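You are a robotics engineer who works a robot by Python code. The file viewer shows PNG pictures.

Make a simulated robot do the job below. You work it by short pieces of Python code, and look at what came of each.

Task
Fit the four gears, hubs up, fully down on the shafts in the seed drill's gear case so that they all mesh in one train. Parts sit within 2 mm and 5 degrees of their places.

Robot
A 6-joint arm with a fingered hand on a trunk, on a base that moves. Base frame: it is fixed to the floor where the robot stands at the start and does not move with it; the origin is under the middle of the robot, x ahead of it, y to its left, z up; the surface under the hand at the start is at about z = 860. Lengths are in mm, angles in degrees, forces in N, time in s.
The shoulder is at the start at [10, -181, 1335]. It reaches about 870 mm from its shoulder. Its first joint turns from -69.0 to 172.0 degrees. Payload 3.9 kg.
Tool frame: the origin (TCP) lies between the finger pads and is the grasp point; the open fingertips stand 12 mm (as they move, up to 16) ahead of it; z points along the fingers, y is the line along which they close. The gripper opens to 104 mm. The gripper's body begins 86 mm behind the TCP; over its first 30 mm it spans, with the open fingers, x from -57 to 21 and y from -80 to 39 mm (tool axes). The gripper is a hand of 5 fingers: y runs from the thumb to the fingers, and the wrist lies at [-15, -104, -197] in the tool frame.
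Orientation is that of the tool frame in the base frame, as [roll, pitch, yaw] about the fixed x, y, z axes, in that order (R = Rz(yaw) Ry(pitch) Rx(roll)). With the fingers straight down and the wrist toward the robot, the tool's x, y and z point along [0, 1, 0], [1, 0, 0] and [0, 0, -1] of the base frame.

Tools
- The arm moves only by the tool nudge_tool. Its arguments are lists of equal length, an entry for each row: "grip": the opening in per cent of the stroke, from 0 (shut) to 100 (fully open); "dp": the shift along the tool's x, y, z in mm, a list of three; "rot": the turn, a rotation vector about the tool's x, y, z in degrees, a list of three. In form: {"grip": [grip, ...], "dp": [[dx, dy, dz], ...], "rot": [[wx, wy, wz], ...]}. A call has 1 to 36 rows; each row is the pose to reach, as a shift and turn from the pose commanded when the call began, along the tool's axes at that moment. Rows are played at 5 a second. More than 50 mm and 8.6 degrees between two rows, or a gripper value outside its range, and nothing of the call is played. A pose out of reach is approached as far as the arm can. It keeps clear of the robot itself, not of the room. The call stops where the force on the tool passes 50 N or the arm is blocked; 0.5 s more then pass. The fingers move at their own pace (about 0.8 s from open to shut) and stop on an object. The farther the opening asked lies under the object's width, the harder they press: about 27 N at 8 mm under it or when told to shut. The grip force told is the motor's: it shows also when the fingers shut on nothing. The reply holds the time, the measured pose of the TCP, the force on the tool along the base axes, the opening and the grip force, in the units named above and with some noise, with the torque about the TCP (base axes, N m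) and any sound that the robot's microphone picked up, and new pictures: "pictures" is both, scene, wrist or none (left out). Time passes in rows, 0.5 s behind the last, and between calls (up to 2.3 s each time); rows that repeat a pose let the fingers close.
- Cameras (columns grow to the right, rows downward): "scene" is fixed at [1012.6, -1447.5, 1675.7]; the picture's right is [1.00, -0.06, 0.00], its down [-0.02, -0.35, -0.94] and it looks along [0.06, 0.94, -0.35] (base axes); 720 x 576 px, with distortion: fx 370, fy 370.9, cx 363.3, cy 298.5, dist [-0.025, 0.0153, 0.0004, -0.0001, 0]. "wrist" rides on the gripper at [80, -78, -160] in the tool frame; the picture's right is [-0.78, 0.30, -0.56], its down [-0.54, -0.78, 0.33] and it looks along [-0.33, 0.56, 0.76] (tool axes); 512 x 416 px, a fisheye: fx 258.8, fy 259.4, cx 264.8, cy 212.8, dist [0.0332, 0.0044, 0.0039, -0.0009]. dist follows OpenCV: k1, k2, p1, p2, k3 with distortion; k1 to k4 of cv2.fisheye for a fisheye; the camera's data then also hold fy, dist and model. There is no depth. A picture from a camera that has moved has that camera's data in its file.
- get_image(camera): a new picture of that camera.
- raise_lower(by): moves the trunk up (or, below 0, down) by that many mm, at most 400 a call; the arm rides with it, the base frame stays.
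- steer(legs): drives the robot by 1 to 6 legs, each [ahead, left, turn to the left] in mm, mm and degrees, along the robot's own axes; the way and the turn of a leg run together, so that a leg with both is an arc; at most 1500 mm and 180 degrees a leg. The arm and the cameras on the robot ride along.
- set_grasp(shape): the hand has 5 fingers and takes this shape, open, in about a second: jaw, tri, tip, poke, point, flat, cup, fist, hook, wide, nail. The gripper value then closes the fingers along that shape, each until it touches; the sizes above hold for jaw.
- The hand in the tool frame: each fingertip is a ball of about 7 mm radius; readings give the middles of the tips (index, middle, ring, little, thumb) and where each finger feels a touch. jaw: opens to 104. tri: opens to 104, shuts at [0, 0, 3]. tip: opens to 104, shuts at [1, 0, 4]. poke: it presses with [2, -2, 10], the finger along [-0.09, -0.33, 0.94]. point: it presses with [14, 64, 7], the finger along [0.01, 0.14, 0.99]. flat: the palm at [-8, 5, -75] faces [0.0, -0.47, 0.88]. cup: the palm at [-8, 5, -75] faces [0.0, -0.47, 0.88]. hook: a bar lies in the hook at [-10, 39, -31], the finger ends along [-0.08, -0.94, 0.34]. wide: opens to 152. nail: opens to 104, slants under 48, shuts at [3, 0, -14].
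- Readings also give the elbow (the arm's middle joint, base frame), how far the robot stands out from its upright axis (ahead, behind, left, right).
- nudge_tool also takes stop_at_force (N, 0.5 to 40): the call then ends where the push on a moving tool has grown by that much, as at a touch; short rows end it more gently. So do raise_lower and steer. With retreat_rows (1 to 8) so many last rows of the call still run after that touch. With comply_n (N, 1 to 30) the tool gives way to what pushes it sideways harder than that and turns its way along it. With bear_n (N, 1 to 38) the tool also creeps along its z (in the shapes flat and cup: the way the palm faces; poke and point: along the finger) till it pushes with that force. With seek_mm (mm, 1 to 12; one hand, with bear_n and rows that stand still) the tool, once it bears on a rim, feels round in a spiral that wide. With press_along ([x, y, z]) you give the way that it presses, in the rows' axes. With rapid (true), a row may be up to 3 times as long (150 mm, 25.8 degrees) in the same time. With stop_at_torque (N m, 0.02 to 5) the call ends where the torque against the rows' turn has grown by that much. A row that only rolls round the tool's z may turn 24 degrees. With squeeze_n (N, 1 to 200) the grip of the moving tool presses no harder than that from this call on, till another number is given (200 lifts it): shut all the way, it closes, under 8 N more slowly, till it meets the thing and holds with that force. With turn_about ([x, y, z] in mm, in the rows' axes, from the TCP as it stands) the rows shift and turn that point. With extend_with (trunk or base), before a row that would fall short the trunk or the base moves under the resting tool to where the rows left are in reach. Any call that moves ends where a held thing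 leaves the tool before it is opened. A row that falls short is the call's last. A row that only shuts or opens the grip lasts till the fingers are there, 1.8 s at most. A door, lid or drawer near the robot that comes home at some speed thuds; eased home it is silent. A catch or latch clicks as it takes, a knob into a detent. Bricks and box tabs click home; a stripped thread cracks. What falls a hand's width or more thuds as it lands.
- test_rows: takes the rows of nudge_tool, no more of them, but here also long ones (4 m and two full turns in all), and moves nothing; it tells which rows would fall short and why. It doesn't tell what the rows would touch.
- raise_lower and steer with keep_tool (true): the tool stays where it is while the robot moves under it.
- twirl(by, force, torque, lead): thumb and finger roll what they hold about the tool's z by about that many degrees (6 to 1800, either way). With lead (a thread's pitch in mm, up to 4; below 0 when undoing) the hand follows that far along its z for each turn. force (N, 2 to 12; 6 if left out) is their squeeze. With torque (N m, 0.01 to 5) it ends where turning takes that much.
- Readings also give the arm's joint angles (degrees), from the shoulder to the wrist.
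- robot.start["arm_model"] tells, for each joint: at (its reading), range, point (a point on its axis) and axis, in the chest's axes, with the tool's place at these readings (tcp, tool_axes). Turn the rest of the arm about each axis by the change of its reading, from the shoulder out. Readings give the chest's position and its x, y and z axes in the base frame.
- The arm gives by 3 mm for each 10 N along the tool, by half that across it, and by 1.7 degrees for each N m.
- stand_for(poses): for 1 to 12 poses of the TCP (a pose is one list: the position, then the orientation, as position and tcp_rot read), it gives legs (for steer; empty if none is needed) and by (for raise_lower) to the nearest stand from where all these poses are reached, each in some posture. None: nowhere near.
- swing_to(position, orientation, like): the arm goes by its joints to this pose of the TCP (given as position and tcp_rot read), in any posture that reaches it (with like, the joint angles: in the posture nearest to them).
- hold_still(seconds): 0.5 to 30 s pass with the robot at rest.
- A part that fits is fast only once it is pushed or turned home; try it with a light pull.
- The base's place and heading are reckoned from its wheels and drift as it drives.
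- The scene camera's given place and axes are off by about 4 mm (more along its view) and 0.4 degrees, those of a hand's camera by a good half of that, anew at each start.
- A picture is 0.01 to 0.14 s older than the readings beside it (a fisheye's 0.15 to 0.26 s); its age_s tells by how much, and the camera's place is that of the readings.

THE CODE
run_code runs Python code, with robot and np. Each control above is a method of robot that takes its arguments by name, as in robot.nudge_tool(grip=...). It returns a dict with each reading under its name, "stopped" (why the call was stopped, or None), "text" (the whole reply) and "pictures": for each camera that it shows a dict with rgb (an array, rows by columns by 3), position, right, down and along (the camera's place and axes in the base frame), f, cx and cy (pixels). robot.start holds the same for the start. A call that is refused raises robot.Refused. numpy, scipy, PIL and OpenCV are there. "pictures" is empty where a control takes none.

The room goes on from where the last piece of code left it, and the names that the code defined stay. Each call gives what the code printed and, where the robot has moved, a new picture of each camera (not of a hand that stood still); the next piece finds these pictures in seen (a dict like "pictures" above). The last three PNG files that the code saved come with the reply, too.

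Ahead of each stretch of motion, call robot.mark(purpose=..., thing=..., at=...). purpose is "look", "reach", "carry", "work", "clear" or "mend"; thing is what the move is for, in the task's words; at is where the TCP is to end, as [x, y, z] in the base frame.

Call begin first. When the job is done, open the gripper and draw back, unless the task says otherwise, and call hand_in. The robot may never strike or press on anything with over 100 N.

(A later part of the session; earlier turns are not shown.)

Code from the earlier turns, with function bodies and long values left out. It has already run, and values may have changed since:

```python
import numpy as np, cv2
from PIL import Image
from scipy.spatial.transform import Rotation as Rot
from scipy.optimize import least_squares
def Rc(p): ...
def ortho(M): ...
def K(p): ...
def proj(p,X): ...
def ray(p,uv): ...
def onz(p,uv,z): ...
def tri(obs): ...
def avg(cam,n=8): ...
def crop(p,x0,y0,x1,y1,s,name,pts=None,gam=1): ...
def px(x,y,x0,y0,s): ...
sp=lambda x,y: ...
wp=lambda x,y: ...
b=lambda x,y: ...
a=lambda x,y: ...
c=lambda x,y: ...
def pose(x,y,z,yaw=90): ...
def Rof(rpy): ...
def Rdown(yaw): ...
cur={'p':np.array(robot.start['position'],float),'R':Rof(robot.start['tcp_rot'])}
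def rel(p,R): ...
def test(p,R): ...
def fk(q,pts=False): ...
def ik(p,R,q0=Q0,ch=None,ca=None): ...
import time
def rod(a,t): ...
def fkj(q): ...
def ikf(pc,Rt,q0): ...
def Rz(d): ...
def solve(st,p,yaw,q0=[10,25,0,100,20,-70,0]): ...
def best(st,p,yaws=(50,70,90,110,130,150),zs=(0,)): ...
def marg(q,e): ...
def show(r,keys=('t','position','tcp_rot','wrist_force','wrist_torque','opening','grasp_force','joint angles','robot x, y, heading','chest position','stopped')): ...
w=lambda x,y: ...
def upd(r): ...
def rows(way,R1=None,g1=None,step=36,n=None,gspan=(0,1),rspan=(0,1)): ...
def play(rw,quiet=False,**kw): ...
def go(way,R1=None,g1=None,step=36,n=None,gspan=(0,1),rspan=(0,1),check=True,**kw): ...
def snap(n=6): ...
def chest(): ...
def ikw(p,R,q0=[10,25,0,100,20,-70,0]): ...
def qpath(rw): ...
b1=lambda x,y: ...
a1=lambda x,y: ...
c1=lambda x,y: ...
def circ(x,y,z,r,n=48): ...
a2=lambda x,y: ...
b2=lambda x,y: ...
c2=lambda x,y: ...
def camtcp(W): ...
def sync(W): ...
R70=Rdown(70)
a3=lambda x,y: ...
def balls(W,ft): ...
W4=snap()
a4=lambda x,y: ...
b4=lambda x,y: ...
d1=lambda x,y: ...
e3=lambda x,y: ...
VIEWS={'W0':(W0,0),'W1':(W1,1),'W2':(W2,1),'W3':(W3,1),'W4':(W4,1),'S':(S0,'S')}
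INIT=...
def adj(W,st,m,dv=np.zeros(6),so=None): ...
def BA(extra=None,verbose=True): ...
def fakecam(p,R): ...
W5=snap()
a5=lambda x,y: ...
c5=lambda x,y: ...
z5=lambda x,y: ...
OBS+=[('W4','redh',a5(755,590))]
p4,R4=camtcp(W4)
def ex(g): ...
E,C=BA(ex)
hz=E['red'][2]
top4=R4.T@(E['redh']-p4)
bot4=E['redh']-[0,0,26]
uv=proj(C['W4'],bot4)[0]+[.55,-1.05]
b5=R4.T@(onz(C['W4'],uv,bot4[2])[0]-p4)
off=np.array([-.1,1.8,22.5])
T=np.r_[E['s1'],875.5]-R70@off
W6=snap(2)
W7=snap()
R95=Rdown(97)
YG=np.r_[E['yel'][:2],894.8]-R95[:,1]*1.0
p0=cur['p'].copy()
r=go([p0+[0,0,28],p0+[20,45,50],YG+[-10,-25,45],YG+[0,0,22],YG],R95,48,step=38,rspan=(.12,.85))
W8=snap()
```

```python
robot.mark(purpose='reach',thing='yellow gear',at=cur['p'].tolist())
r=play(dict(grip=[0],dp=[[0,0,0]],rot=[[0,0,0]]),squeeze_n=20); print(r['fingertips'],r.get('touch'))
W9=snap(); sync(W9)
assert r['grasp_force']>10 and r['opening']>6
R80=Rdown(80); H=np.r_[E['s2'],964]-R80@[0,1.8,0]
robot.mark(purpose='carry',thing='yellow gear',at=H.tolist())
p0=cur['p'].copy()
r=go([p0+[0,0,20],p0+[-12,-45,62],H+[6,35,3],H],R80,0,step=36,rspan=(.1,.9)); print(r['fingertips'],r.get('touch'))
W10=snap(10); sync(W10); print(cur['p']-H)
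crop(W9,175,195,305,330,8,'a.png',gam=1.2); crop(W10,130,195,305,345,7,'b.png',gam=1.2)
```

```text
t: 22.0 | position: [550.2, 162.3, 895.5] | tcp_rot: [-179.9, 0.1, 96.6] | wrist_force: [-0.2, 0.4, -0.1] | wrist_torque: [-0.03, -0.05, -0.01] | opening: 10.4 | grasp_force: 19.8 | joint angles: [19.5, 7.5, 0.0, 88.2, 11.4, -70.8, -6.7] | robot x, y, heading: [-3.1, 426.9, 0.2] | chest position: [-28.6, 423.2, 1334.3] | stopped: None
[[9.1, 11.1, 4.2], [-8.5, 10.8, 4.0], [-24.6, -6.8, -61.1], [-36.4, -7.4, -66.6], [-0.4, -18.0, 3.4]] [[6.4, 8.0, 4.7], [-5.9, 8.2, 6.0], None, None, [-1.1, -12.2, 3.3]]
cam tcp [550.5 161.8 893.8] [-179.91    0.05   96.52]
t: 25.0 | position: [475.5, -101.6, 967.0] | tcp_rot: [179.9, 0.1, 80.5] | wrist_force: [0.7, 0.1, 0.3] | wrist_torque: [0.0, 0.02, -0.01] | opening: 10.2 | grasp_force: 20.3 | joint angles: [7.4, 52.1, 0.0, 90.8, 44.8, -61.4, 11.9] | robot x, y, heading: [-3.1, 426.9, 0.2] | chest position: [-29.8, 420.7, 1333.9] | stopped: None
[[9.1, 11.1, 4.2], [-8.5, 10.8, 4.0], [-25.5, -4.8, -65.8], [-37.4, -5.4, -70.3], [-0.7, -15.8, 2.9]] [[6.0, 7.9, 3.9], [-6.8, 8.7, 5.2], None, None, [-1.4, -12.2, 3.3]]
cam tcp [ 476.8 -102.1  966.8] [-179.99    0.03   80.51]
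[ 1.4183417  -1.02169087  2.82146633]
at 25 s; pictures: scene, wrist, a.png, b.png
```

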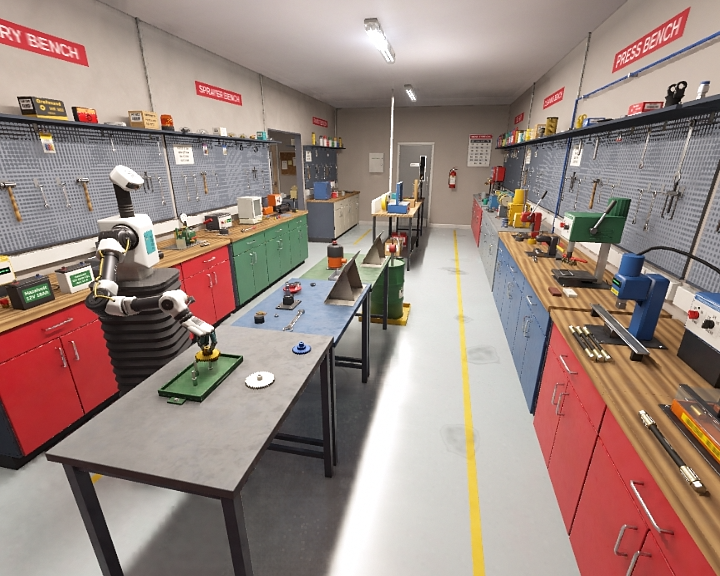

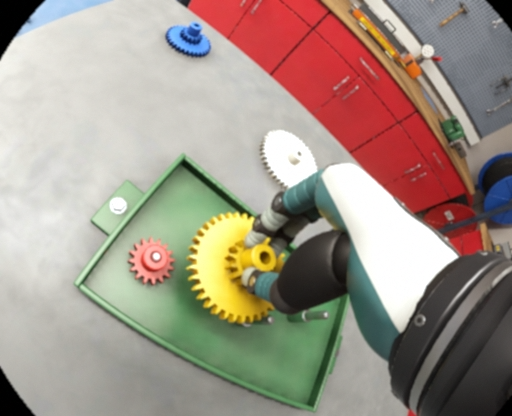

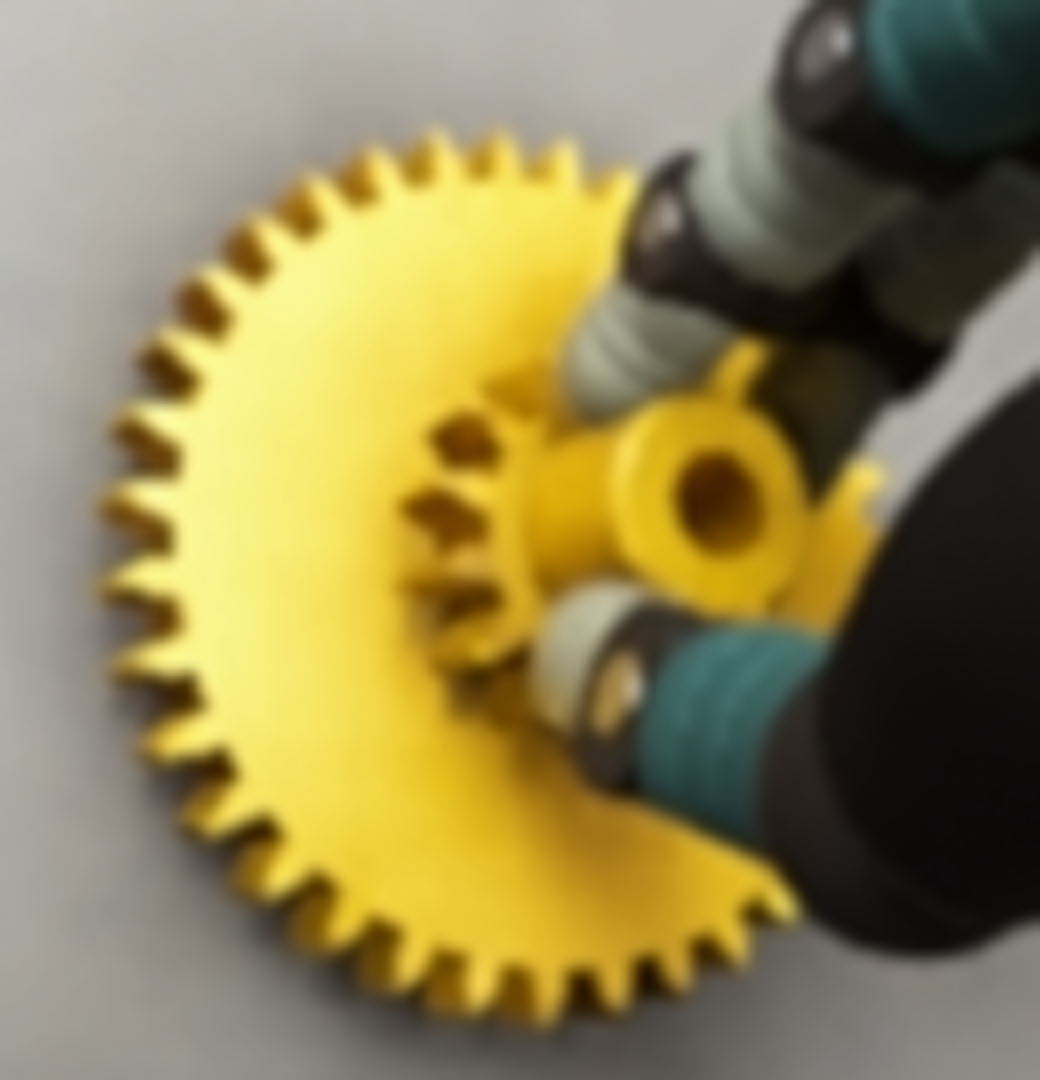

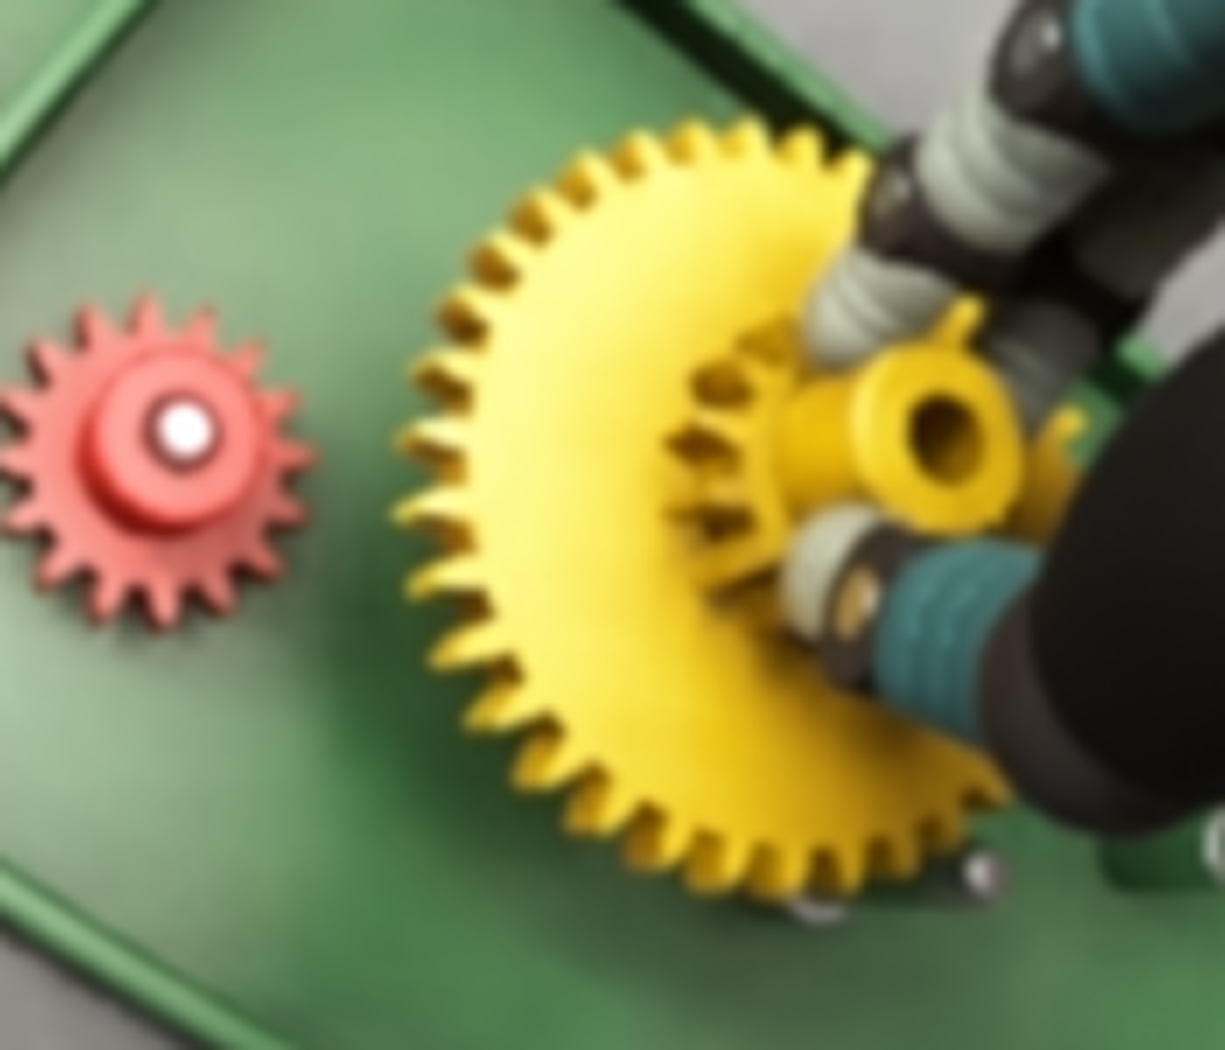

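```python
from scipy.ndimage import map_coordinates, gaussian_filter
def samp(W,X):
    uv=proj(W,X.reshape(-1,3)); return np.stack([map_coordinates(W['rgb'][...,k],[uv[:,1],uv[:,0]],order=3,mode='nearest') for k in range(3)],-1).reshape(X.shape[:-1]+(3,))
def count(W,c_,z,rs):
    t=np.arange(720)*np.pi/360; o=[]
    for r_ in rs:
        v=samp(W,np.c_[c_[0]+r_*np.cos(t),c_[1]+r_*np.sin(t),np.full(720,z)]).sum(1); F=np.abs(np.fft.rfft(v))[9:60]; o.append((r_,int(F.argmax()+9),int(F.max()/360)))
    return o
print('yel',count(C['W5'],E['yel'],870,range(40,50,1)))
print('yelp',count(C['W5'],E['yel'],882,range(13,20)))
print('blue',count(C['W5'],E['blue'],870,range(35,44)),count(C['W1'],E['blue'],870,range(35,44)))
print('bluep',count(C['W5'],E['blue'],882,range(14,22)))
print('white',count(C['W0'],E['white'],870,range(48,60)))
def rect(W,c_,z,half,s=8):
    g=(np.arange(2*half*s)+.5)/s-half; Xg,Yg=np.meshgrid(g,-g)
    return np.clip(samp(W,np.stack([c_[0]+Xg,c_[1]+Yg,np.full_like(Xg,z)],-1)),0,255).astype(np.uint8)
C10=adj(W10,1,E['m'])
Image.fromarray(np.hstack([rect(C['W5'],E['yel'],870,60,5),rect(C['W0'],E['white'],870,60,5)])).save('a.png')
Image.fromarray(np.hstack([rect(C10,E['blue'],870,50,6),rect(C10,E['s1'],885.5,25,12)])).save('b.png')
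crop(W10,60,10,360,416,3,'c.png')
```

```text
yel [(40, 35, 2), (41, 35, 10), (42, 36, 34), (43, 36, 85), (44, 36, 125), (45, 36, 130), (46, 36, 110), (47, 37, 85), (48, 37, 55), (49, 37, 27)]
yelp [(13, 16, 12), (14, 14, 19), (15, 14, 49), (16, 14, 81), (17, 14, 94), (18, 14, 87), (19, 15, 73)]
blue [(35, 15, 5), (36, 15, 6), (37, 9, 7), (38, 9, 8), (39, 17, 9), (40, 34, 11), (41, 34, 14), (42, 9, 19), (43, 9, 24)] [(35, 18, 4), (36, 9, 6), (37, 9, 8), (38, 9, 9), (39, 9, 10), (40, 10, 14), (41, 10, 15), (42, 9, 17), (43, 9, 17)]
bluep [(14, 9, 8), (15, 10, 8), (16, 11, 10), (17, 11, 9), (18, 9, 10), (19, 9, 11), (20, 10, 17), (21, 10, 22)]
white [(48, 41, 0), (49, 39, 0), (50, 43, 1), (51, 43, 4), (52, 43, 8), (53, 44, 15), (54, 44, 24), (55, 44, 29), (56, 46, 30), (57, 46, 33), (58, 46, 31), (59, 46, 25)]
at 25 s; pictures: a.png, b.png, c.png
```

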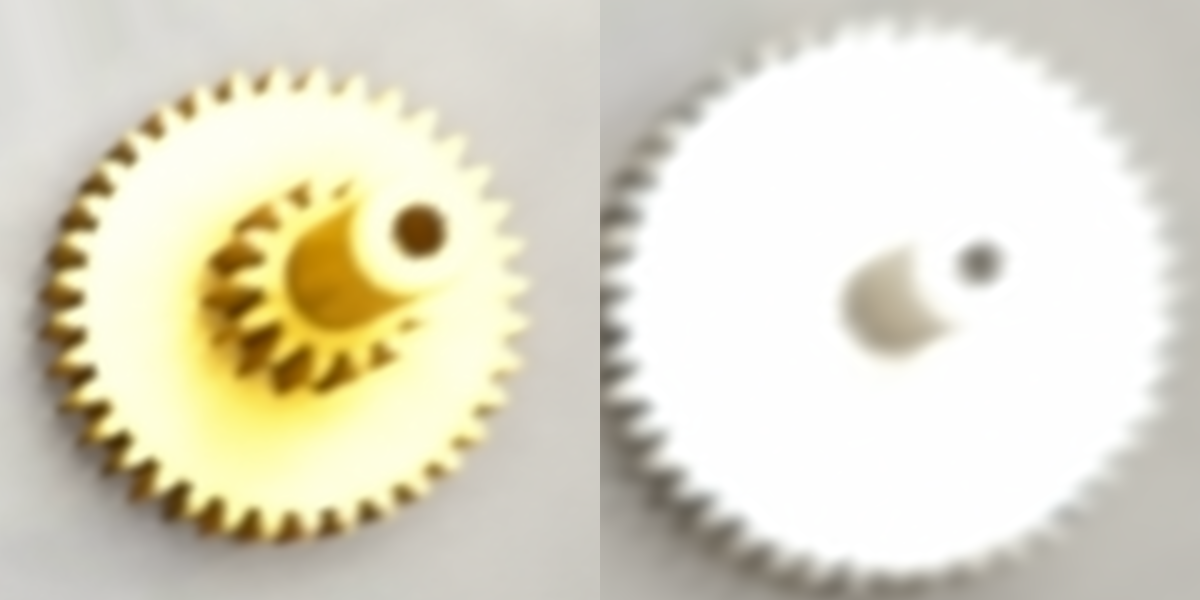

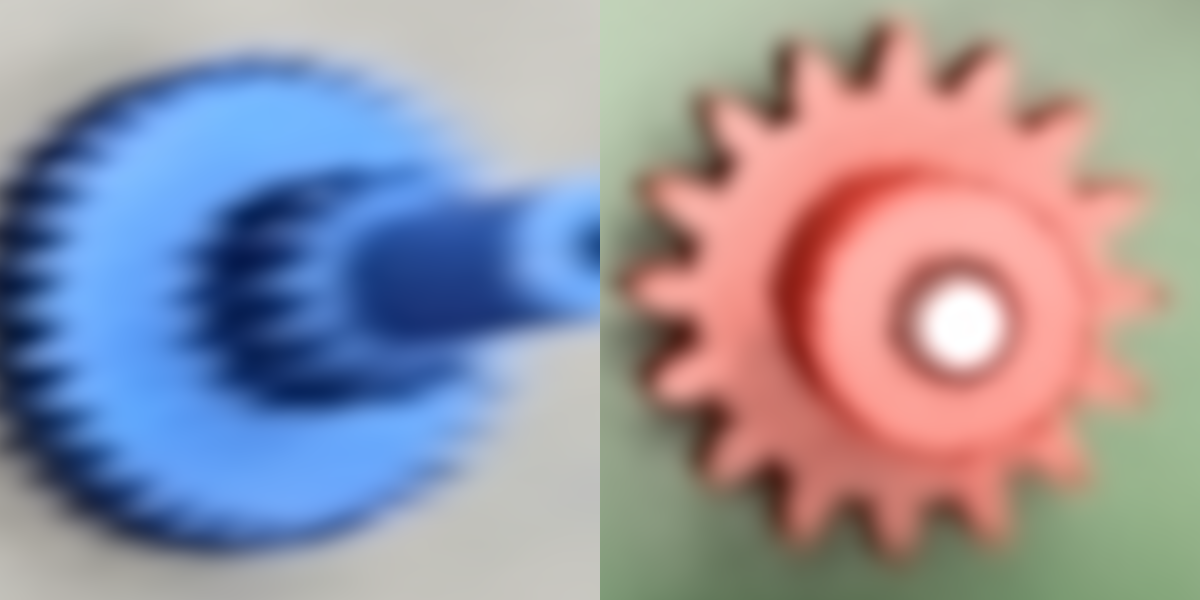

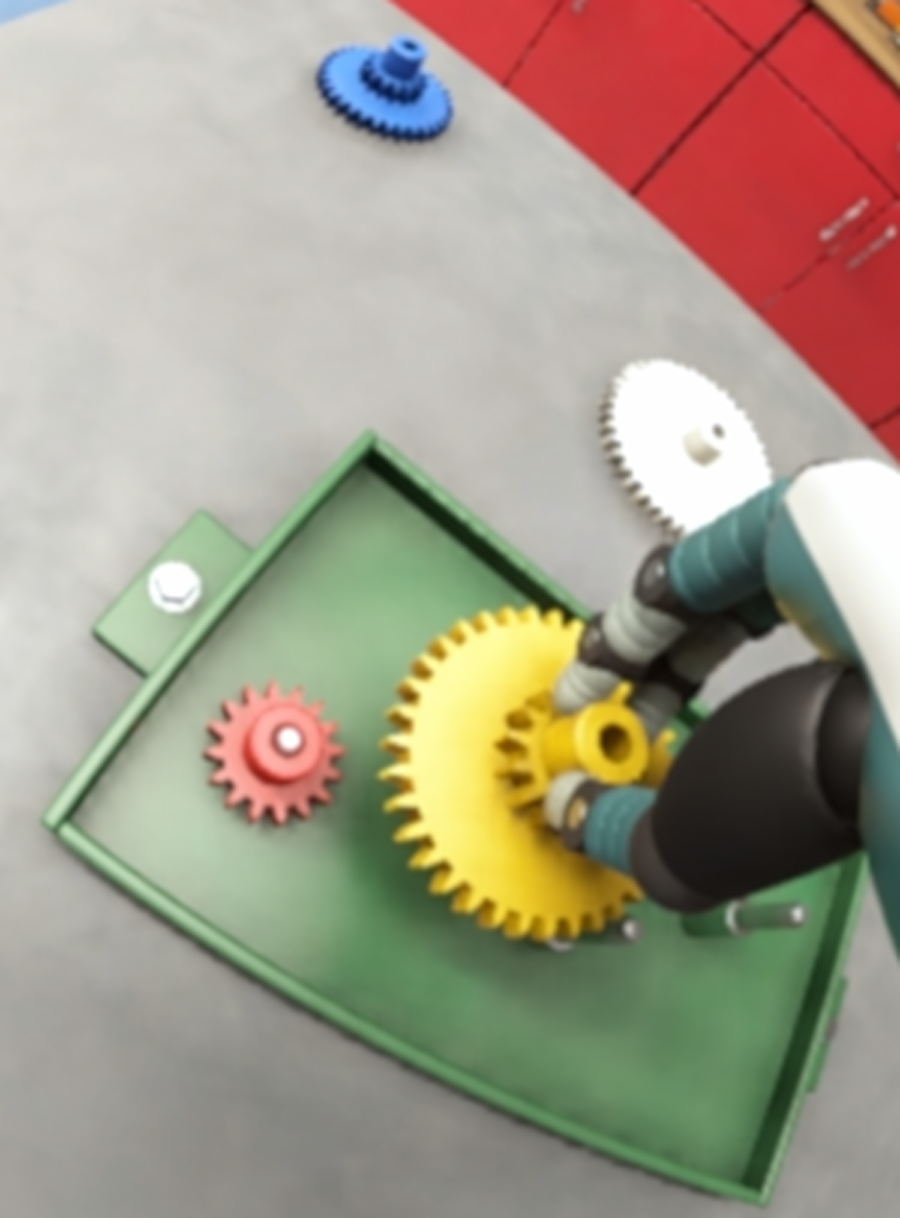

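```python
def profile(N,ph,wt=.55,wp=1.6,wr=2.6):
    rp=1.25*N; rs=[rp-3.0,rp,rp+2.5]; ws=[wr,wp,wt]; P_=[];L=[]
    for k in range(N):
        a0=np.radians(ph)+2*np.pi*k/N
        for r_,w_,l in [(rs[0],-ws[0],2),(rs[1],-ws[1],2),(rs[2],-ws[2],4),(rs[2],ws[2],3),(rs[1],ws[1],3),(rs[0],ws[0],4)]:
            P_.append((r_*np.cos(a0+w_/r_),r_*np.sin(a0+w_/r_))); L.append(l)
    return np.array(P_),L
def gearpts(N,c_,ph,tilt=(0,0),th=10,**kw):
    P_,L=profile(N,ph,**kw); Rg=Rot.from_rotvec(np.radians([tilt[0],tilt[1],0])).as_matrix()
    top=np.c_[P_,np.zeros(len(P_))]@Rg.T+c_; return top,top-th*Rg[:,2],L,Rg
def fitgear(W,N,c0,ph0,arange,free=('x','y','ph'),tilt=(0,0),th=10,hole=None,hh=16,excl=None,bl=.9,kw=None,rin=6,rout=6,scan=True,name=None,sc=8):
    rp=1.25*N; c0=np.array(c0,float); kw=dict(kw or {})
    bb=proj(W,np.r_[circ(*c0,rp+12),circ(c0[0],c0[1],c0[2]-th,rp+12)]); x0,y0=np.maximum(bb.min(0).astype(int),0); x1,y1=np.minimum(bb.max(0).astype(int)+1,[512,416])
    uu,vv=np.meshgrid(np.arange(x0,x1),np.arange(y0,y1)); uv=np.c_[uu.ravel(),vv.ravel()]
    G=onz(W,uv,c0[2])-c0; G2=onz(W,uv,c0[2]-th)-c0; rr=np.hypot(G[:,0],G[:,1]); an=(np.degrees(np.arctan2(G[:,1],G[:,0]))-arange[0])%360
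    roi=(rr>rp-rin)&(np.minimum(rr,np.hypot(G2[:,0],G2[:,1]))<rp+rout)&(an<arange[1]-arange[0])
    if excl is not None: roi&=~excl(uv)
    I=W['rgb'][y0:y1,x0:x1].reshape(-1,3)[roi]; span=arange[1]-arange[0]; nk=max(2,int(span/max(30,3*360/N))+1)
    Hh=np.maximum(0,1-np.abs(an[roi][:,None]-np.linspace(0,span,nk))/(span/(nk-1)))
    base=dict(x=c0[0],y=c0[1],z=c0[2],ph=ph0,tx=tilt[0],ty=tilt[1],wt=kw.get('wt',.55),wp=kw.get('wp',1.6),wr=kw.get('wr',2.6),bl=bl,th=th); SS=6
    def model(q):
        top,bot,L,Rg=gearpts(N,np.array([q['x'],q['y'],q['z']]),q['ph'],(q['tx'],q['ty']),q['th'],wt=q['wt'],wp=q['wp'],wr=q['wr'])
        f=lambda X:np.round(((proj(W,X)-[x0,y0]+.5)*SS-.5)*16).astype(np.int32); pt,pb=f(top),f(bot)
        lab=np.zeros(((y1-y0)*SS,(x1-x0)*SS),np.uint8); n=len(top); nx=np.roll(np.arange(n),-1)
        mid=(top+top[nx])/2; nr=np.cross(top[nx]-top,Rg[:,2]); vis=((W['position']-mid)*nr).sum(1)>0
        for i in np.argsort(-np.linalg.norm(mid-W['position'],axis=1)):
            if vis[i]: cv2.fillConvexPoly(lab,np.array([pt[i],pt[nx[i]],pb[nx[i]],pb[i]]),L[i],8,4)
        cv2.fillPoly(lab,[pt],1,8,4)
        M=np.stack([gaussian_filter((lab==k).reshape(y1-y0,SS,x1-x0,SS).mean((1,3)),q['bl']).ravel()[roi] for k in range(5)],1)
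        return M,Rg
    def res(v,ph=None):
        q=dict(base); q.update(zip(free,v))
        if ph is not None:q['ph']=ph
        M,Rg=model(q); A=(M[:,:,None]*Hh[:,None,:]).reshape(len(M),-1)
        co=np.linalg.solve(A.T@A+.01*np.eye(A.shape[1]),A.T@I); e=(A@co-I).ravel()/10
        if hole is not None: e=np.r_[e,20*(proj(W,np.array([q['x'],q['y'],q['z']])+hh*Rg[:,2])[0]-hole)]
        return e
    v0=np.array([base[k] for k in free],float)
    if scan:
        phs=ph0+np.arange(10)*36/N; cs=[(res(v0,p_)**2).sum() for p_ in phs]; v0[free.index('ph')]=phs[int(np.argmin(cs))]
    stp=np.array([dict(ph=6/N,tx=.4,ty=.4,bl=.05,wt=.12,wp=.12,wr=.12).get(k,.2) for k in free])
    jac=lambda v:np.stack([(res(v+stp*e_)-res(v-stp*e_))/(2*s_) for e_,s_ in zip(np.eye(len(v)),stp)],1)
    s=least_squares(res,v0,jac=jac,x_scale=stp,max_nfev=14); q=dict(base); q.update(zip(free,s.x))
    print({k:round(float(v),2) for k,v in q.items()},'rms',round(10*np.sqrt((s.fun**2).mean()),1))
    if name:
        top,bot,L,Rg=gearpts(N,np.array([q['x'],q['y'],q['z']]),q['ph'],(q['tx'],q['ty']),q['th'],wt=q['wt'],wp=q['wp'],wr=q['wr'])
        im=np.clip(cv2.resize(W['rgb'][y0:y1,x0:x1].astype(np.float32),None,fx=sc,fy=sc,interpolation=cv2.INTER_CUBIC),0,255).astype(np.uint8)
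        f=lambda X:np.round(((proj(W,X)-[x0,y0]+.5)*sc-.5)*16).astype(np.int32)
        cv2.polylines(im,[f(top)],True,(255,0,255),1,cv2.LINE_AA,4); cv2.polylines(im,[f(bot)],True,(0,255,255),1,cv2.LINE_AA,4)
        cv2.polylines(im,[f(circ(0,0,hh,4.5)@Rg.T+[q['x'],q['y'],q['z']])],True,(255,0,255),1,cv2.LINE_AA,4)
        Image.fromarray(im).save(name)
    return q
b10=lambda x,y:px(x,y,130,195,7); c10=lambda x,y:px(x,y,60,10,3); a9=lambda x,y:px(x,y,175,195,8); a8=lambda x,y:px(x,y,160,170,7)
VIEWS['W10']=(W10,1); VIEWS['W8']=(W8,1)
OBS=[o for o in OBS if o[:2]!=('W5','s2.t')]
OBS+=[('W10','s1.t',b10(185,430)),('W10','s3.t',b10(983,873)),('W10','s4.t',c10(797,914)),('W10','blue',c10(409,47)),('W10','white',c10(718,430)),('W10','c3',c10(371,429)),('W10','tA',c10(202,509)),('W10','tB',c10(92,631)),('W10','c2',c10(768,1203)),('W8','yel',a8(729,601))]
E,C=BA(ex)
t0=time.time()
qr=fitgear(C['W10'],16,np.r_[E['s1'],886],0,(0,359),free=('x','y','z','ph','wt','wp','wr','bl'),rin=5,name='a.png',sc=12)
C9=adj(W9,1,E['m']); Y9=onz(C9,a9(720,502),E['yel'][2])[0]; print(Y9)
qy9=fitgear(C9,36,Y9-[0,0,28],0,(25,170),free=('x','y','z','ph','wt','wp','wr','bl','th'),hole=a9(720,502),hh=28,name='b.png')
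print(time.time()-t0)
```

```text
m [-0.84  1.06 -1.07 -0.06  0.04 -0.08] [1.3 1.1 1.6 0.1 0.1 0.1]
ms [ 5.3  -1.26  1.96 -0.38 -0.07 -0.34] [6.5 5.3 5.6 0.2 0.2 0.2]
('st', 0) [ 1.1  1.2 -0. ] [1.2 2.2 0.2]
s1 [466.9 -36.6] [1. 1.]
s2 [ 477.6 -101.1] [1.  1.1]
s3 [ 439.6 -144.7] [1.  1.1]
s4 [ 457.5 -215.4] [1.1 1.2]
s1.t [906.1] [2.2]
s2.t [918.4] [2.1]
s3.t [930.4] [2.1]
s4.t [929.9] [2.1]
s1.c [875.6] [2.2]
s2.c [875.6] [2.2]
s3.c [888.3] [2.4]
s4.c [899.4] [2.4]
c1 [ 510.1 -311.4  885.2] [1.5 1.5 2.2]
c2 [ 341.4 -265.3  885.3] [1.3 1.5 2.2]
c3 [591.7 -26.  885.2] [1.2 1.1 2.2]
white [ 693.7 -183.7  886.6] [1.4 1.3 2.1]
blue [832.2  58.5 898.5] [1.8 1.3 2.1]
yel [551.7 162.7 898.7] [1.1 0.9 2.1]
red [348.1  71.5 886.5] [0.9 0.9 2.1]
tA [542.8  17.6 863.5] [1.2 1.1 2.2]
tB [485.1  34.3 863.3] [1.1 1.  2.2]
redh [350.7  69.6 886.5] [0.8 0.8 2.2]
[('W4', 'yel', [-0.7, -0.5]), ('W10', 'white', [0.1, 0.7]), ('W10', 'c2', [-0.8, 0.3])]
{'x': 466.64, 'y': -36.43, 'z': 886.09, 'ph': -1.15, 'tx': 0.0, 'ty': 0.0, 'wt': -0.25, 'wp': 2.19, 'wr': 2.42, 'bl': 1.44, 'th': 10.0} rms 9.8
[550.73512417 161.26325186 898.71700036]
{'x': 550.1, 'y': 161.29, 'z': 869.19, 'ph': 7.28, 'tx': 0.0, 'ty': 0.0, 'wt': -0.01, 'wp': 1.59, 'wr': 2.13, 'bl': 1.08, 'th': 10.65} rms 12.1
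8.541919946670532
at 25 s; pictures: a.png, b.png
```

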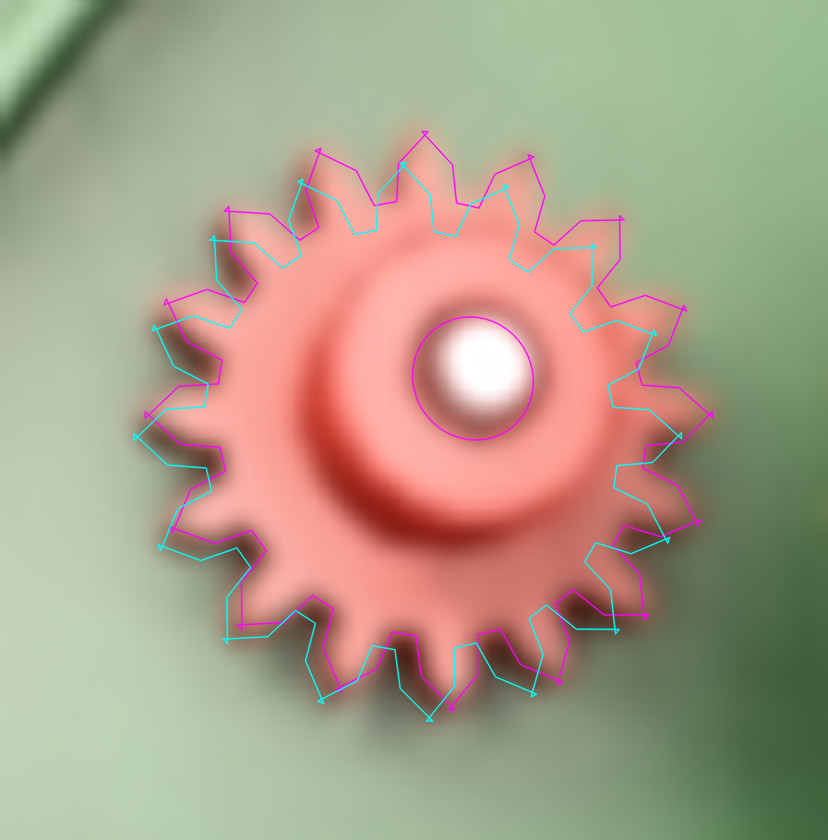

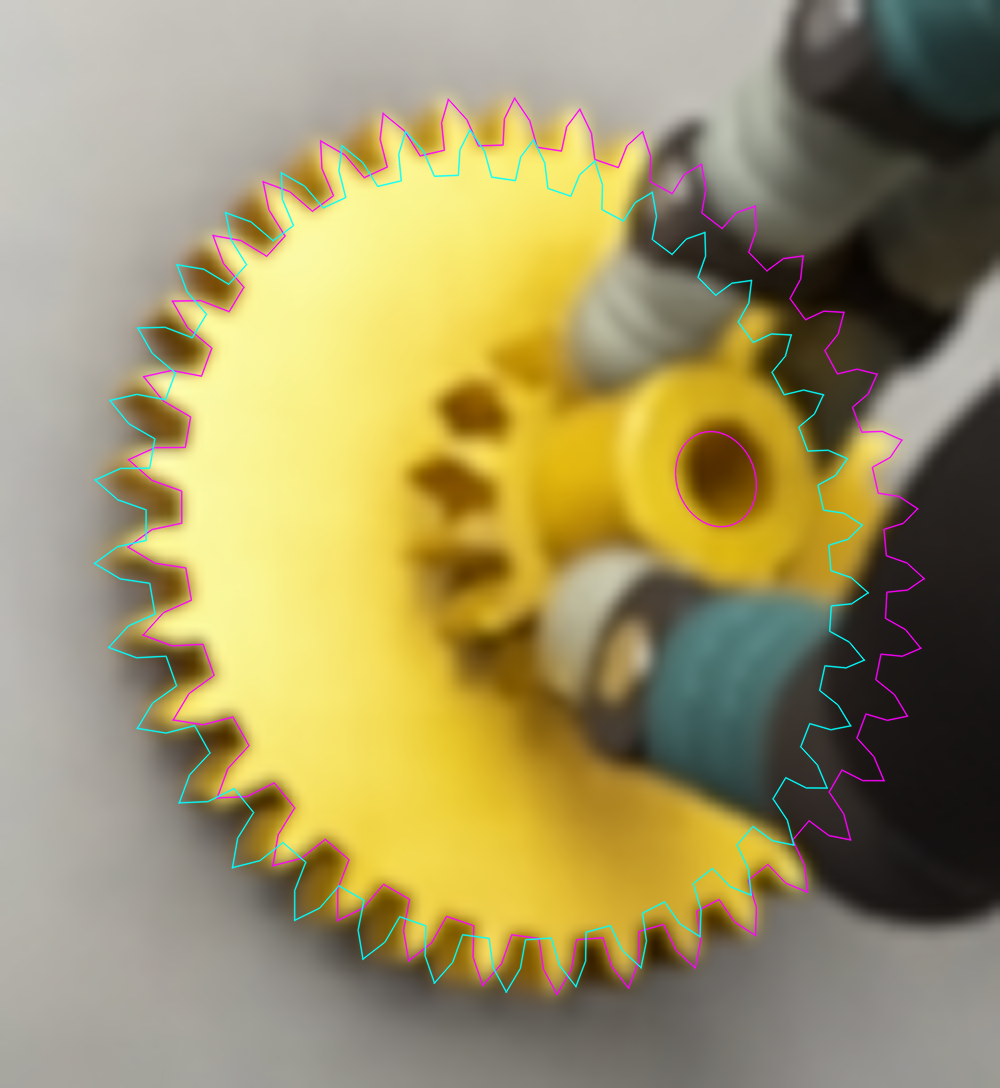

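```python
KW=dict(wt=.3,wp=1.65,wr=2.25)
qy9=fitgear(C9,36,(550.3,161.3,868.9),7.28,(25,200),free=('x','y','z','ph','tx','ty'),hole=a9(720,502),hh=30,kw=KW,bl=1.1,scan=False)
p9,R9=camtcp(W9); print('in tool W9',R9.T@(np.array([qy9[k] for k in 'xyz'])-p9))
p10,R10=camtcp(W10); c0=p10+R10@R9.T@(np.array([qy9[k] for k in 'xyz'])-p9)
qy=fitgear(C['W10'],36,c0,7.28-16,(10,185),free=('x','y','z','ph','tx','ty'),hole=b10(946,438),hh=30,kw=KW,bl=1.1,name='a.png')
print('in tool W10',R10.T@(np.array([qy[k] for k in 'xyz'])-p10))
qr=fitgear(C['W10'],16,np.r_[E['s1'],886],-1,(0,359),free=('x','y','z','ph'),rin=5,kw=KW,bl=1.2,hh=18,name='b.png',sc=12)
def meshturn(cA,NA,phA,cB,NB,phB):
    # turn of B (deg, about +z) that puts it in mesh with A
    d=np.array(cB[:2])-np.array(cA[:2]); al=np.degrees(np.arctan2(d[1],d[0]))
    u=(phA-al)*NA/360+(phB-al-180)*NB/360-.5
    return -((u+.5)%1-.5)*360/NB
print('turn',meshturn([qr['x'],qr['y']],16,qr['ph'],E['s2'],36,qy['ph']))
```

```text
{'x': 550.38, 'y': 160.93, 'z': 868.14, 'ph': 7.07, 'tx': -0.12, 'ty': 0.38, 'wt': 0.3, 'wp': 1.65, 'wr': 2.25, 'bl': 1.1, 'th': 10.0} rms 12.4
in tool W9 [-0.85294882 -0.13101917 25.70969238]
{'x': 476.45, 'y': -102.78, 'z': 941.35, 'ph': -8.85, 'tx': 1.0, 'ty': 0.72, 'wt': 0.3, 'wp': 1.65, 'wr': 2.25, 'bl': 1.1, 'th': 10.0} rms 12.0
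in tool W10 [-0.70249768 -0.25081139 25.47654697]
{'x': 466.63, 'y': -36.36, 'z': 885.95, 'ph': -0.99, 'tx': 0.0, 'ty': 0.0, 'wt': 0.3, 'wp': 1.65, 'wr': 2.25, 'bl': 1.2, 'th': 10.0} rms 10.9
turn -1.8177297175610896
at 25 s; pictures: a.png, b.png
```

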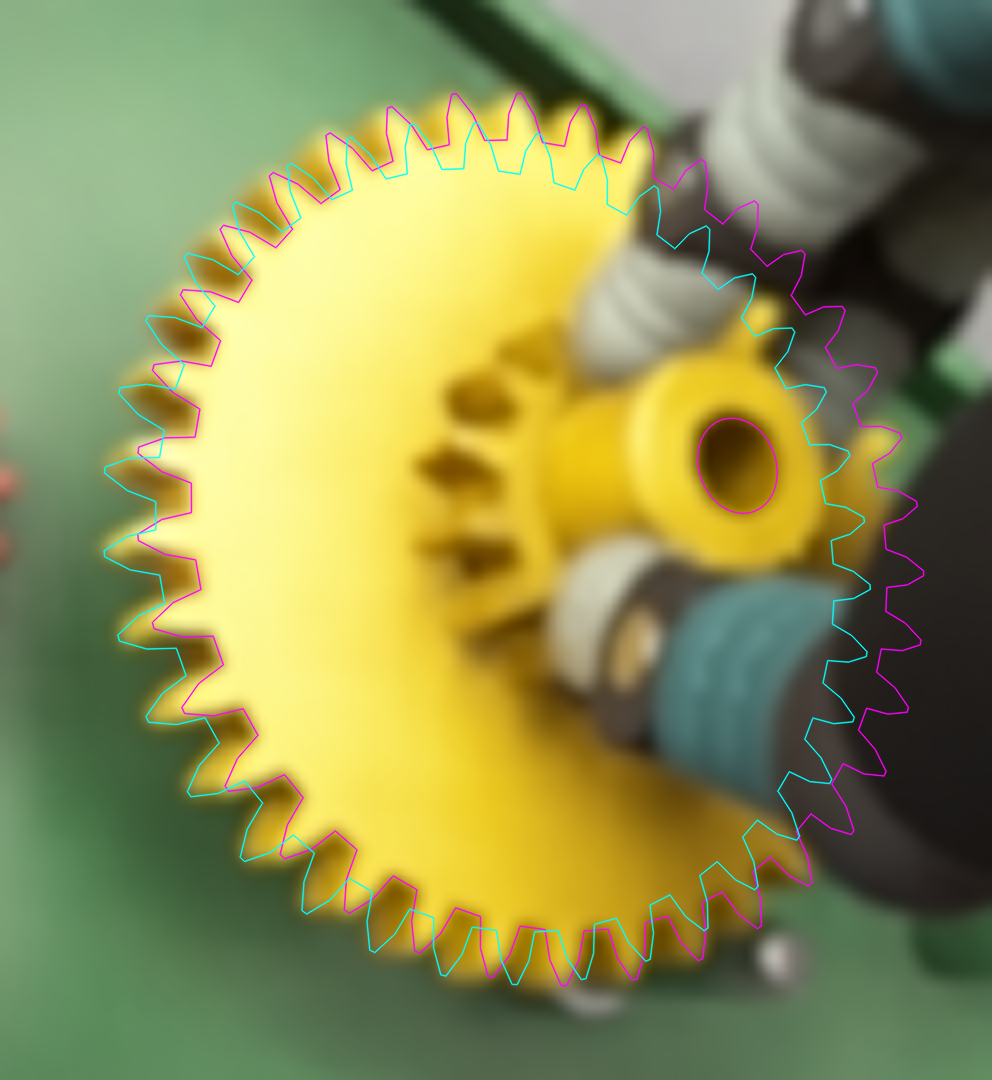

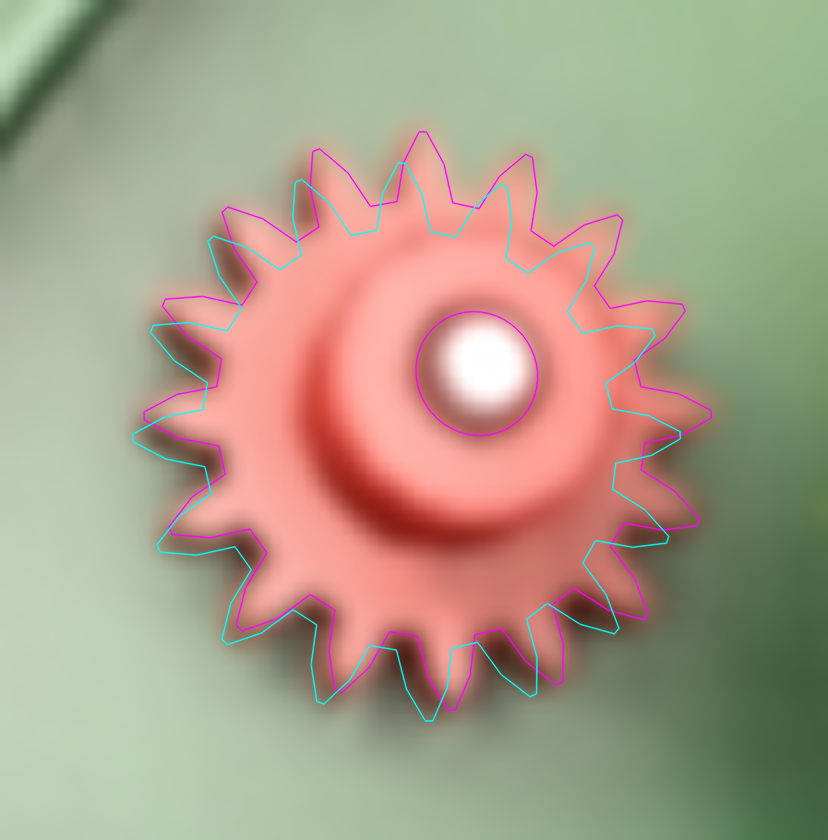

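```python
def plan_insert(q,sxy,zc,turn,tb=(0,0)):
    c_=np.array([q[k] for k in 'xyz']); Rg=Rot.from_rotvec(np.radians([q['tx']-tb[0],q['ty']-tb[1],0])).as_matrix(); bot=c_-10*Rg[:,2]
    D=Rz(turn)@Rg.T; R1=D@cur['R']; T=np.r_[sxy,zc]-D@(bot-cur['p']); return T,R1
def insert_rows(T,R1,z_entry,over=4,dz=5):
    zs=np.r_[np.linspace(cur['p'][2],z_entry,3)[1:],np.arange(z_entry-dz,T[2]-over+1,-dz),T[2]-over]
    rv=np.degrees(Rot.from_matrix(cur['R'].T@R1).as_rotvec()); fr=np.r_[.7,np.ones(len(zs)-1)]
    return dict(grip=[0]*len(zs),dp=[(cur['R'].T@np.r_[f*(T[:2]-cur['p'][:2]),z-cur['p'][2]]).tolist() for z,f in zip(zs,fr)],rot=[(rv*f).tolist() for f in fr])
T,R1=plan_insert(qy,E['s2'],875.9,-1.8,tb=(-.1,.35)); print(T,Rot.from_matrix(R1).as_euler('xyz',degrees=True))
robot.mark(purpose='carry',thing='yellow gear',at=T.tolist())
rw=insert_rows(T,R1,T[2]+48); print(robot.test_rows(**rw)['text'][:60])
r=play(rw,stop_at_force=7); print(r['fingertips'],r.get('touch'))
W11=snap(10); sync(W11); print(cur['p']-T); crop(W11,125,195,305,345,7,'a.png',gam=1.2)
```

```text
[477.8407489  -99.97498896 911.36067804] [179.46603977   1.04748186  78.7086402 ]
every row is in reach
fingertips at the last pose, as now be
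t: 26.6 | position: [479.2, -99.7, 954.6] | tcp_rot: [179.3, 0.8, 78.7] | wrist_force: [0.0, -0.3, -0.8] | wrist_torque: [0.04, 0.0, 0.02] | opening: 10.6 | grasp_force: 19.7 | joint angles: [7.0, 49.4, 0.0, 90.7, 40.0, -60.5, 13.7] | robot x, y, heading: [-3.0, 426.8, 0.2] | chest position: [-29.1, 419.2, 1333.2] | stopped: stopped in row 5: the force on the tool changed by as much as was asked; the commanded pose now lies on the row's line, as far along as the tool got
[[8.0, 10.9, 3.6], [-9.5, 10.7, 3.5], [-25.5, -4.8, -65.8], [-37.4, -5.4, -70.3], [-0.5, -17.6, 3.8]] [[4.6, 8.0, 4.2], [-7.3, 8.0, 4.3], None, None, [-1.5, -11.3, 3.0]]
cam tcp [478.  -99.9 952.8] [179.29   0.82  78.6 ]
[ 0.13582052  0.05394069 41.47761072]
at 27 s; pictures: scene, wrist, a.png
```

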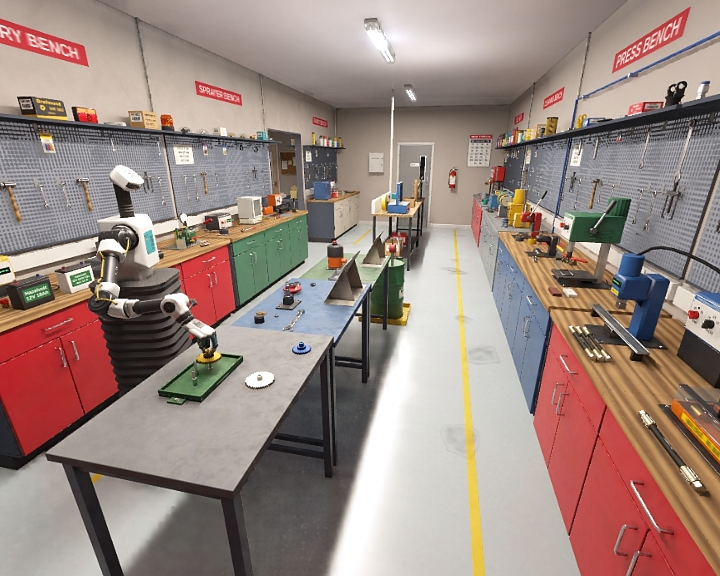

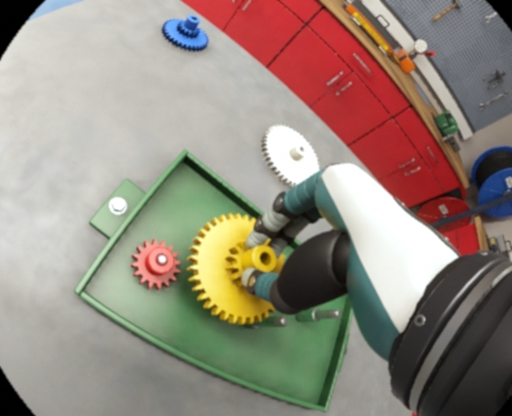

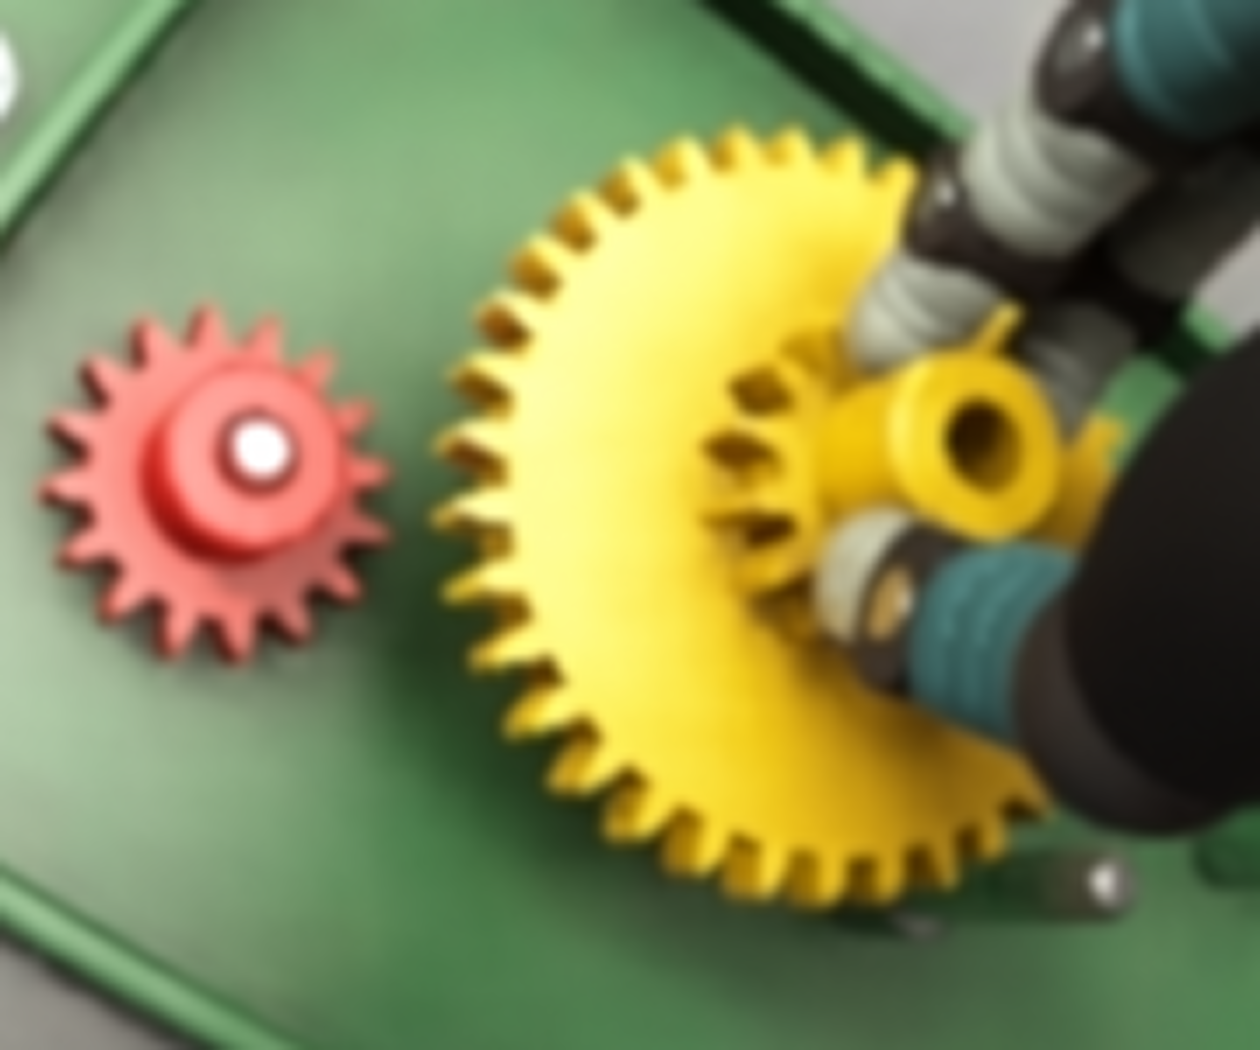

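```python
b11=lambda x,y:px(x,y,125,195,7)
C11=adj(W11,1,E['m']); p11,R11=camtcp(W11)
c0=p11+R11@R10.T@(np.array([qy[k] for k in 'xyz'])-p10)
qy2=fitgear(C11,36,c0,qy['ph']-1.9,(10,185),free=('x','y','z','ph','tx','ty'),hole=b11(984,444),hh=30,kw=KW,bl=1.1,scan=False)
print(c0,'in tool',R11.T@(np.array([qy2[k] for k in 'xyz'])-p11))
qr2=fitgear(C11,16,np.r_[E['s1'],886],-1,(0,359),free=('x','y','z','ph'),rin=5,kw=KW,bl=1.2,hh=18,scan=False)
print('turn',meshturn([qr2['x'],qr2['y']],16,qr2['ph'],[qy2['x'],qy2['y']],36,qy2['ph']))
print(onz(C11,b11(1105,882),930.4),onz(C11,b11(259,449),906.1))
```

```text
{'x': 477.13, 'y': -101.71, 'z': 927.15, 'ph': -11.57, 'tx': -0.03, 'ty': 0.77, 'wt': 0.3, 'wp': 1.65, 'wr': 2.25, 'bl': 1.1, 'th': 10.0} rms 11.2
[ 477.83172486 -100.97858712  927.37318546] in tool [-1.55111978 -0.80154729 25.70460003]
{'x': 466.02, 'y': -37.68, 'z': 886.29, 'ph': -1.18, 'tx': 0.0, 'ty': 0.0, 'wt': 0.3, 'wp': 1.65, 'wr': 2.25, 'bl': 1.2, 'th': 10.0} rms 12.1
turn 1.311273618070441
[[ 438.87907708 -145.17341552  930.4       ]] [[466.322758   -37.67458098 906.1       ]]
at 27 s; pictures: none, as the robot has not moved
```

```python
T,R1=plan_insert(qy2,(477.1,-101.7),875.9,1.2,tb=(-.1,.6)); T[:2]+=[-.4,-.4]; print(T)
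robot.mark(purpose='carry',thing='yellow gear',at=T.tolist())
rw=insert_rows(T,R1,cur['p'][2]-8)
r=play(rw,stop_at_force=9); print(r['fingertips'],r.get('touch'))
W12=snap(10); sync(W12); print(cur['p']-T); crop(W12,125,195,305,345,7,'a.png',gam=1.2)
```

```text
[ 477.43549489 -100.26826854  911.58810464]
t: 28.9 | position: [477.2, -100.2, 911.5] | tcp_rot: [178.7, 1.4, 79.7] | wrist_force: [-0.9, -2.3, 5.2] | wrist_torque: [0.0, -0.01, -0.04] | opening: 10.1 | grasp_force: 19.9 | joint angles: [7.6, 44.6, 0.0, 84.7, 37.6, -56.2, 8.2] | robot x, y, heading: [-3.1, 426.9, 0.2] | chest position: [-30.9, 420.7, 1334.5] | stopped: None
[[9.2, 9.1, 4.5], [-9.5, 10.7, 3.5], [-25.5, -4.8, -65.8], [-37.4, -5.4, -70.3], [-0.9, -16.8, 3.0]] [[6.2, 6.6, 4.5], [-6.1, 8.2, 5.4], None, None, [-1.8, -12.0, 3.1]]
cam tcp [ 478.4 -100.   912.3] [178.99   1.4   79.73]
[0.93970206 0.25836731 0.7173558 ]
at 29 s; pictures: scene, wrist, a.png
```

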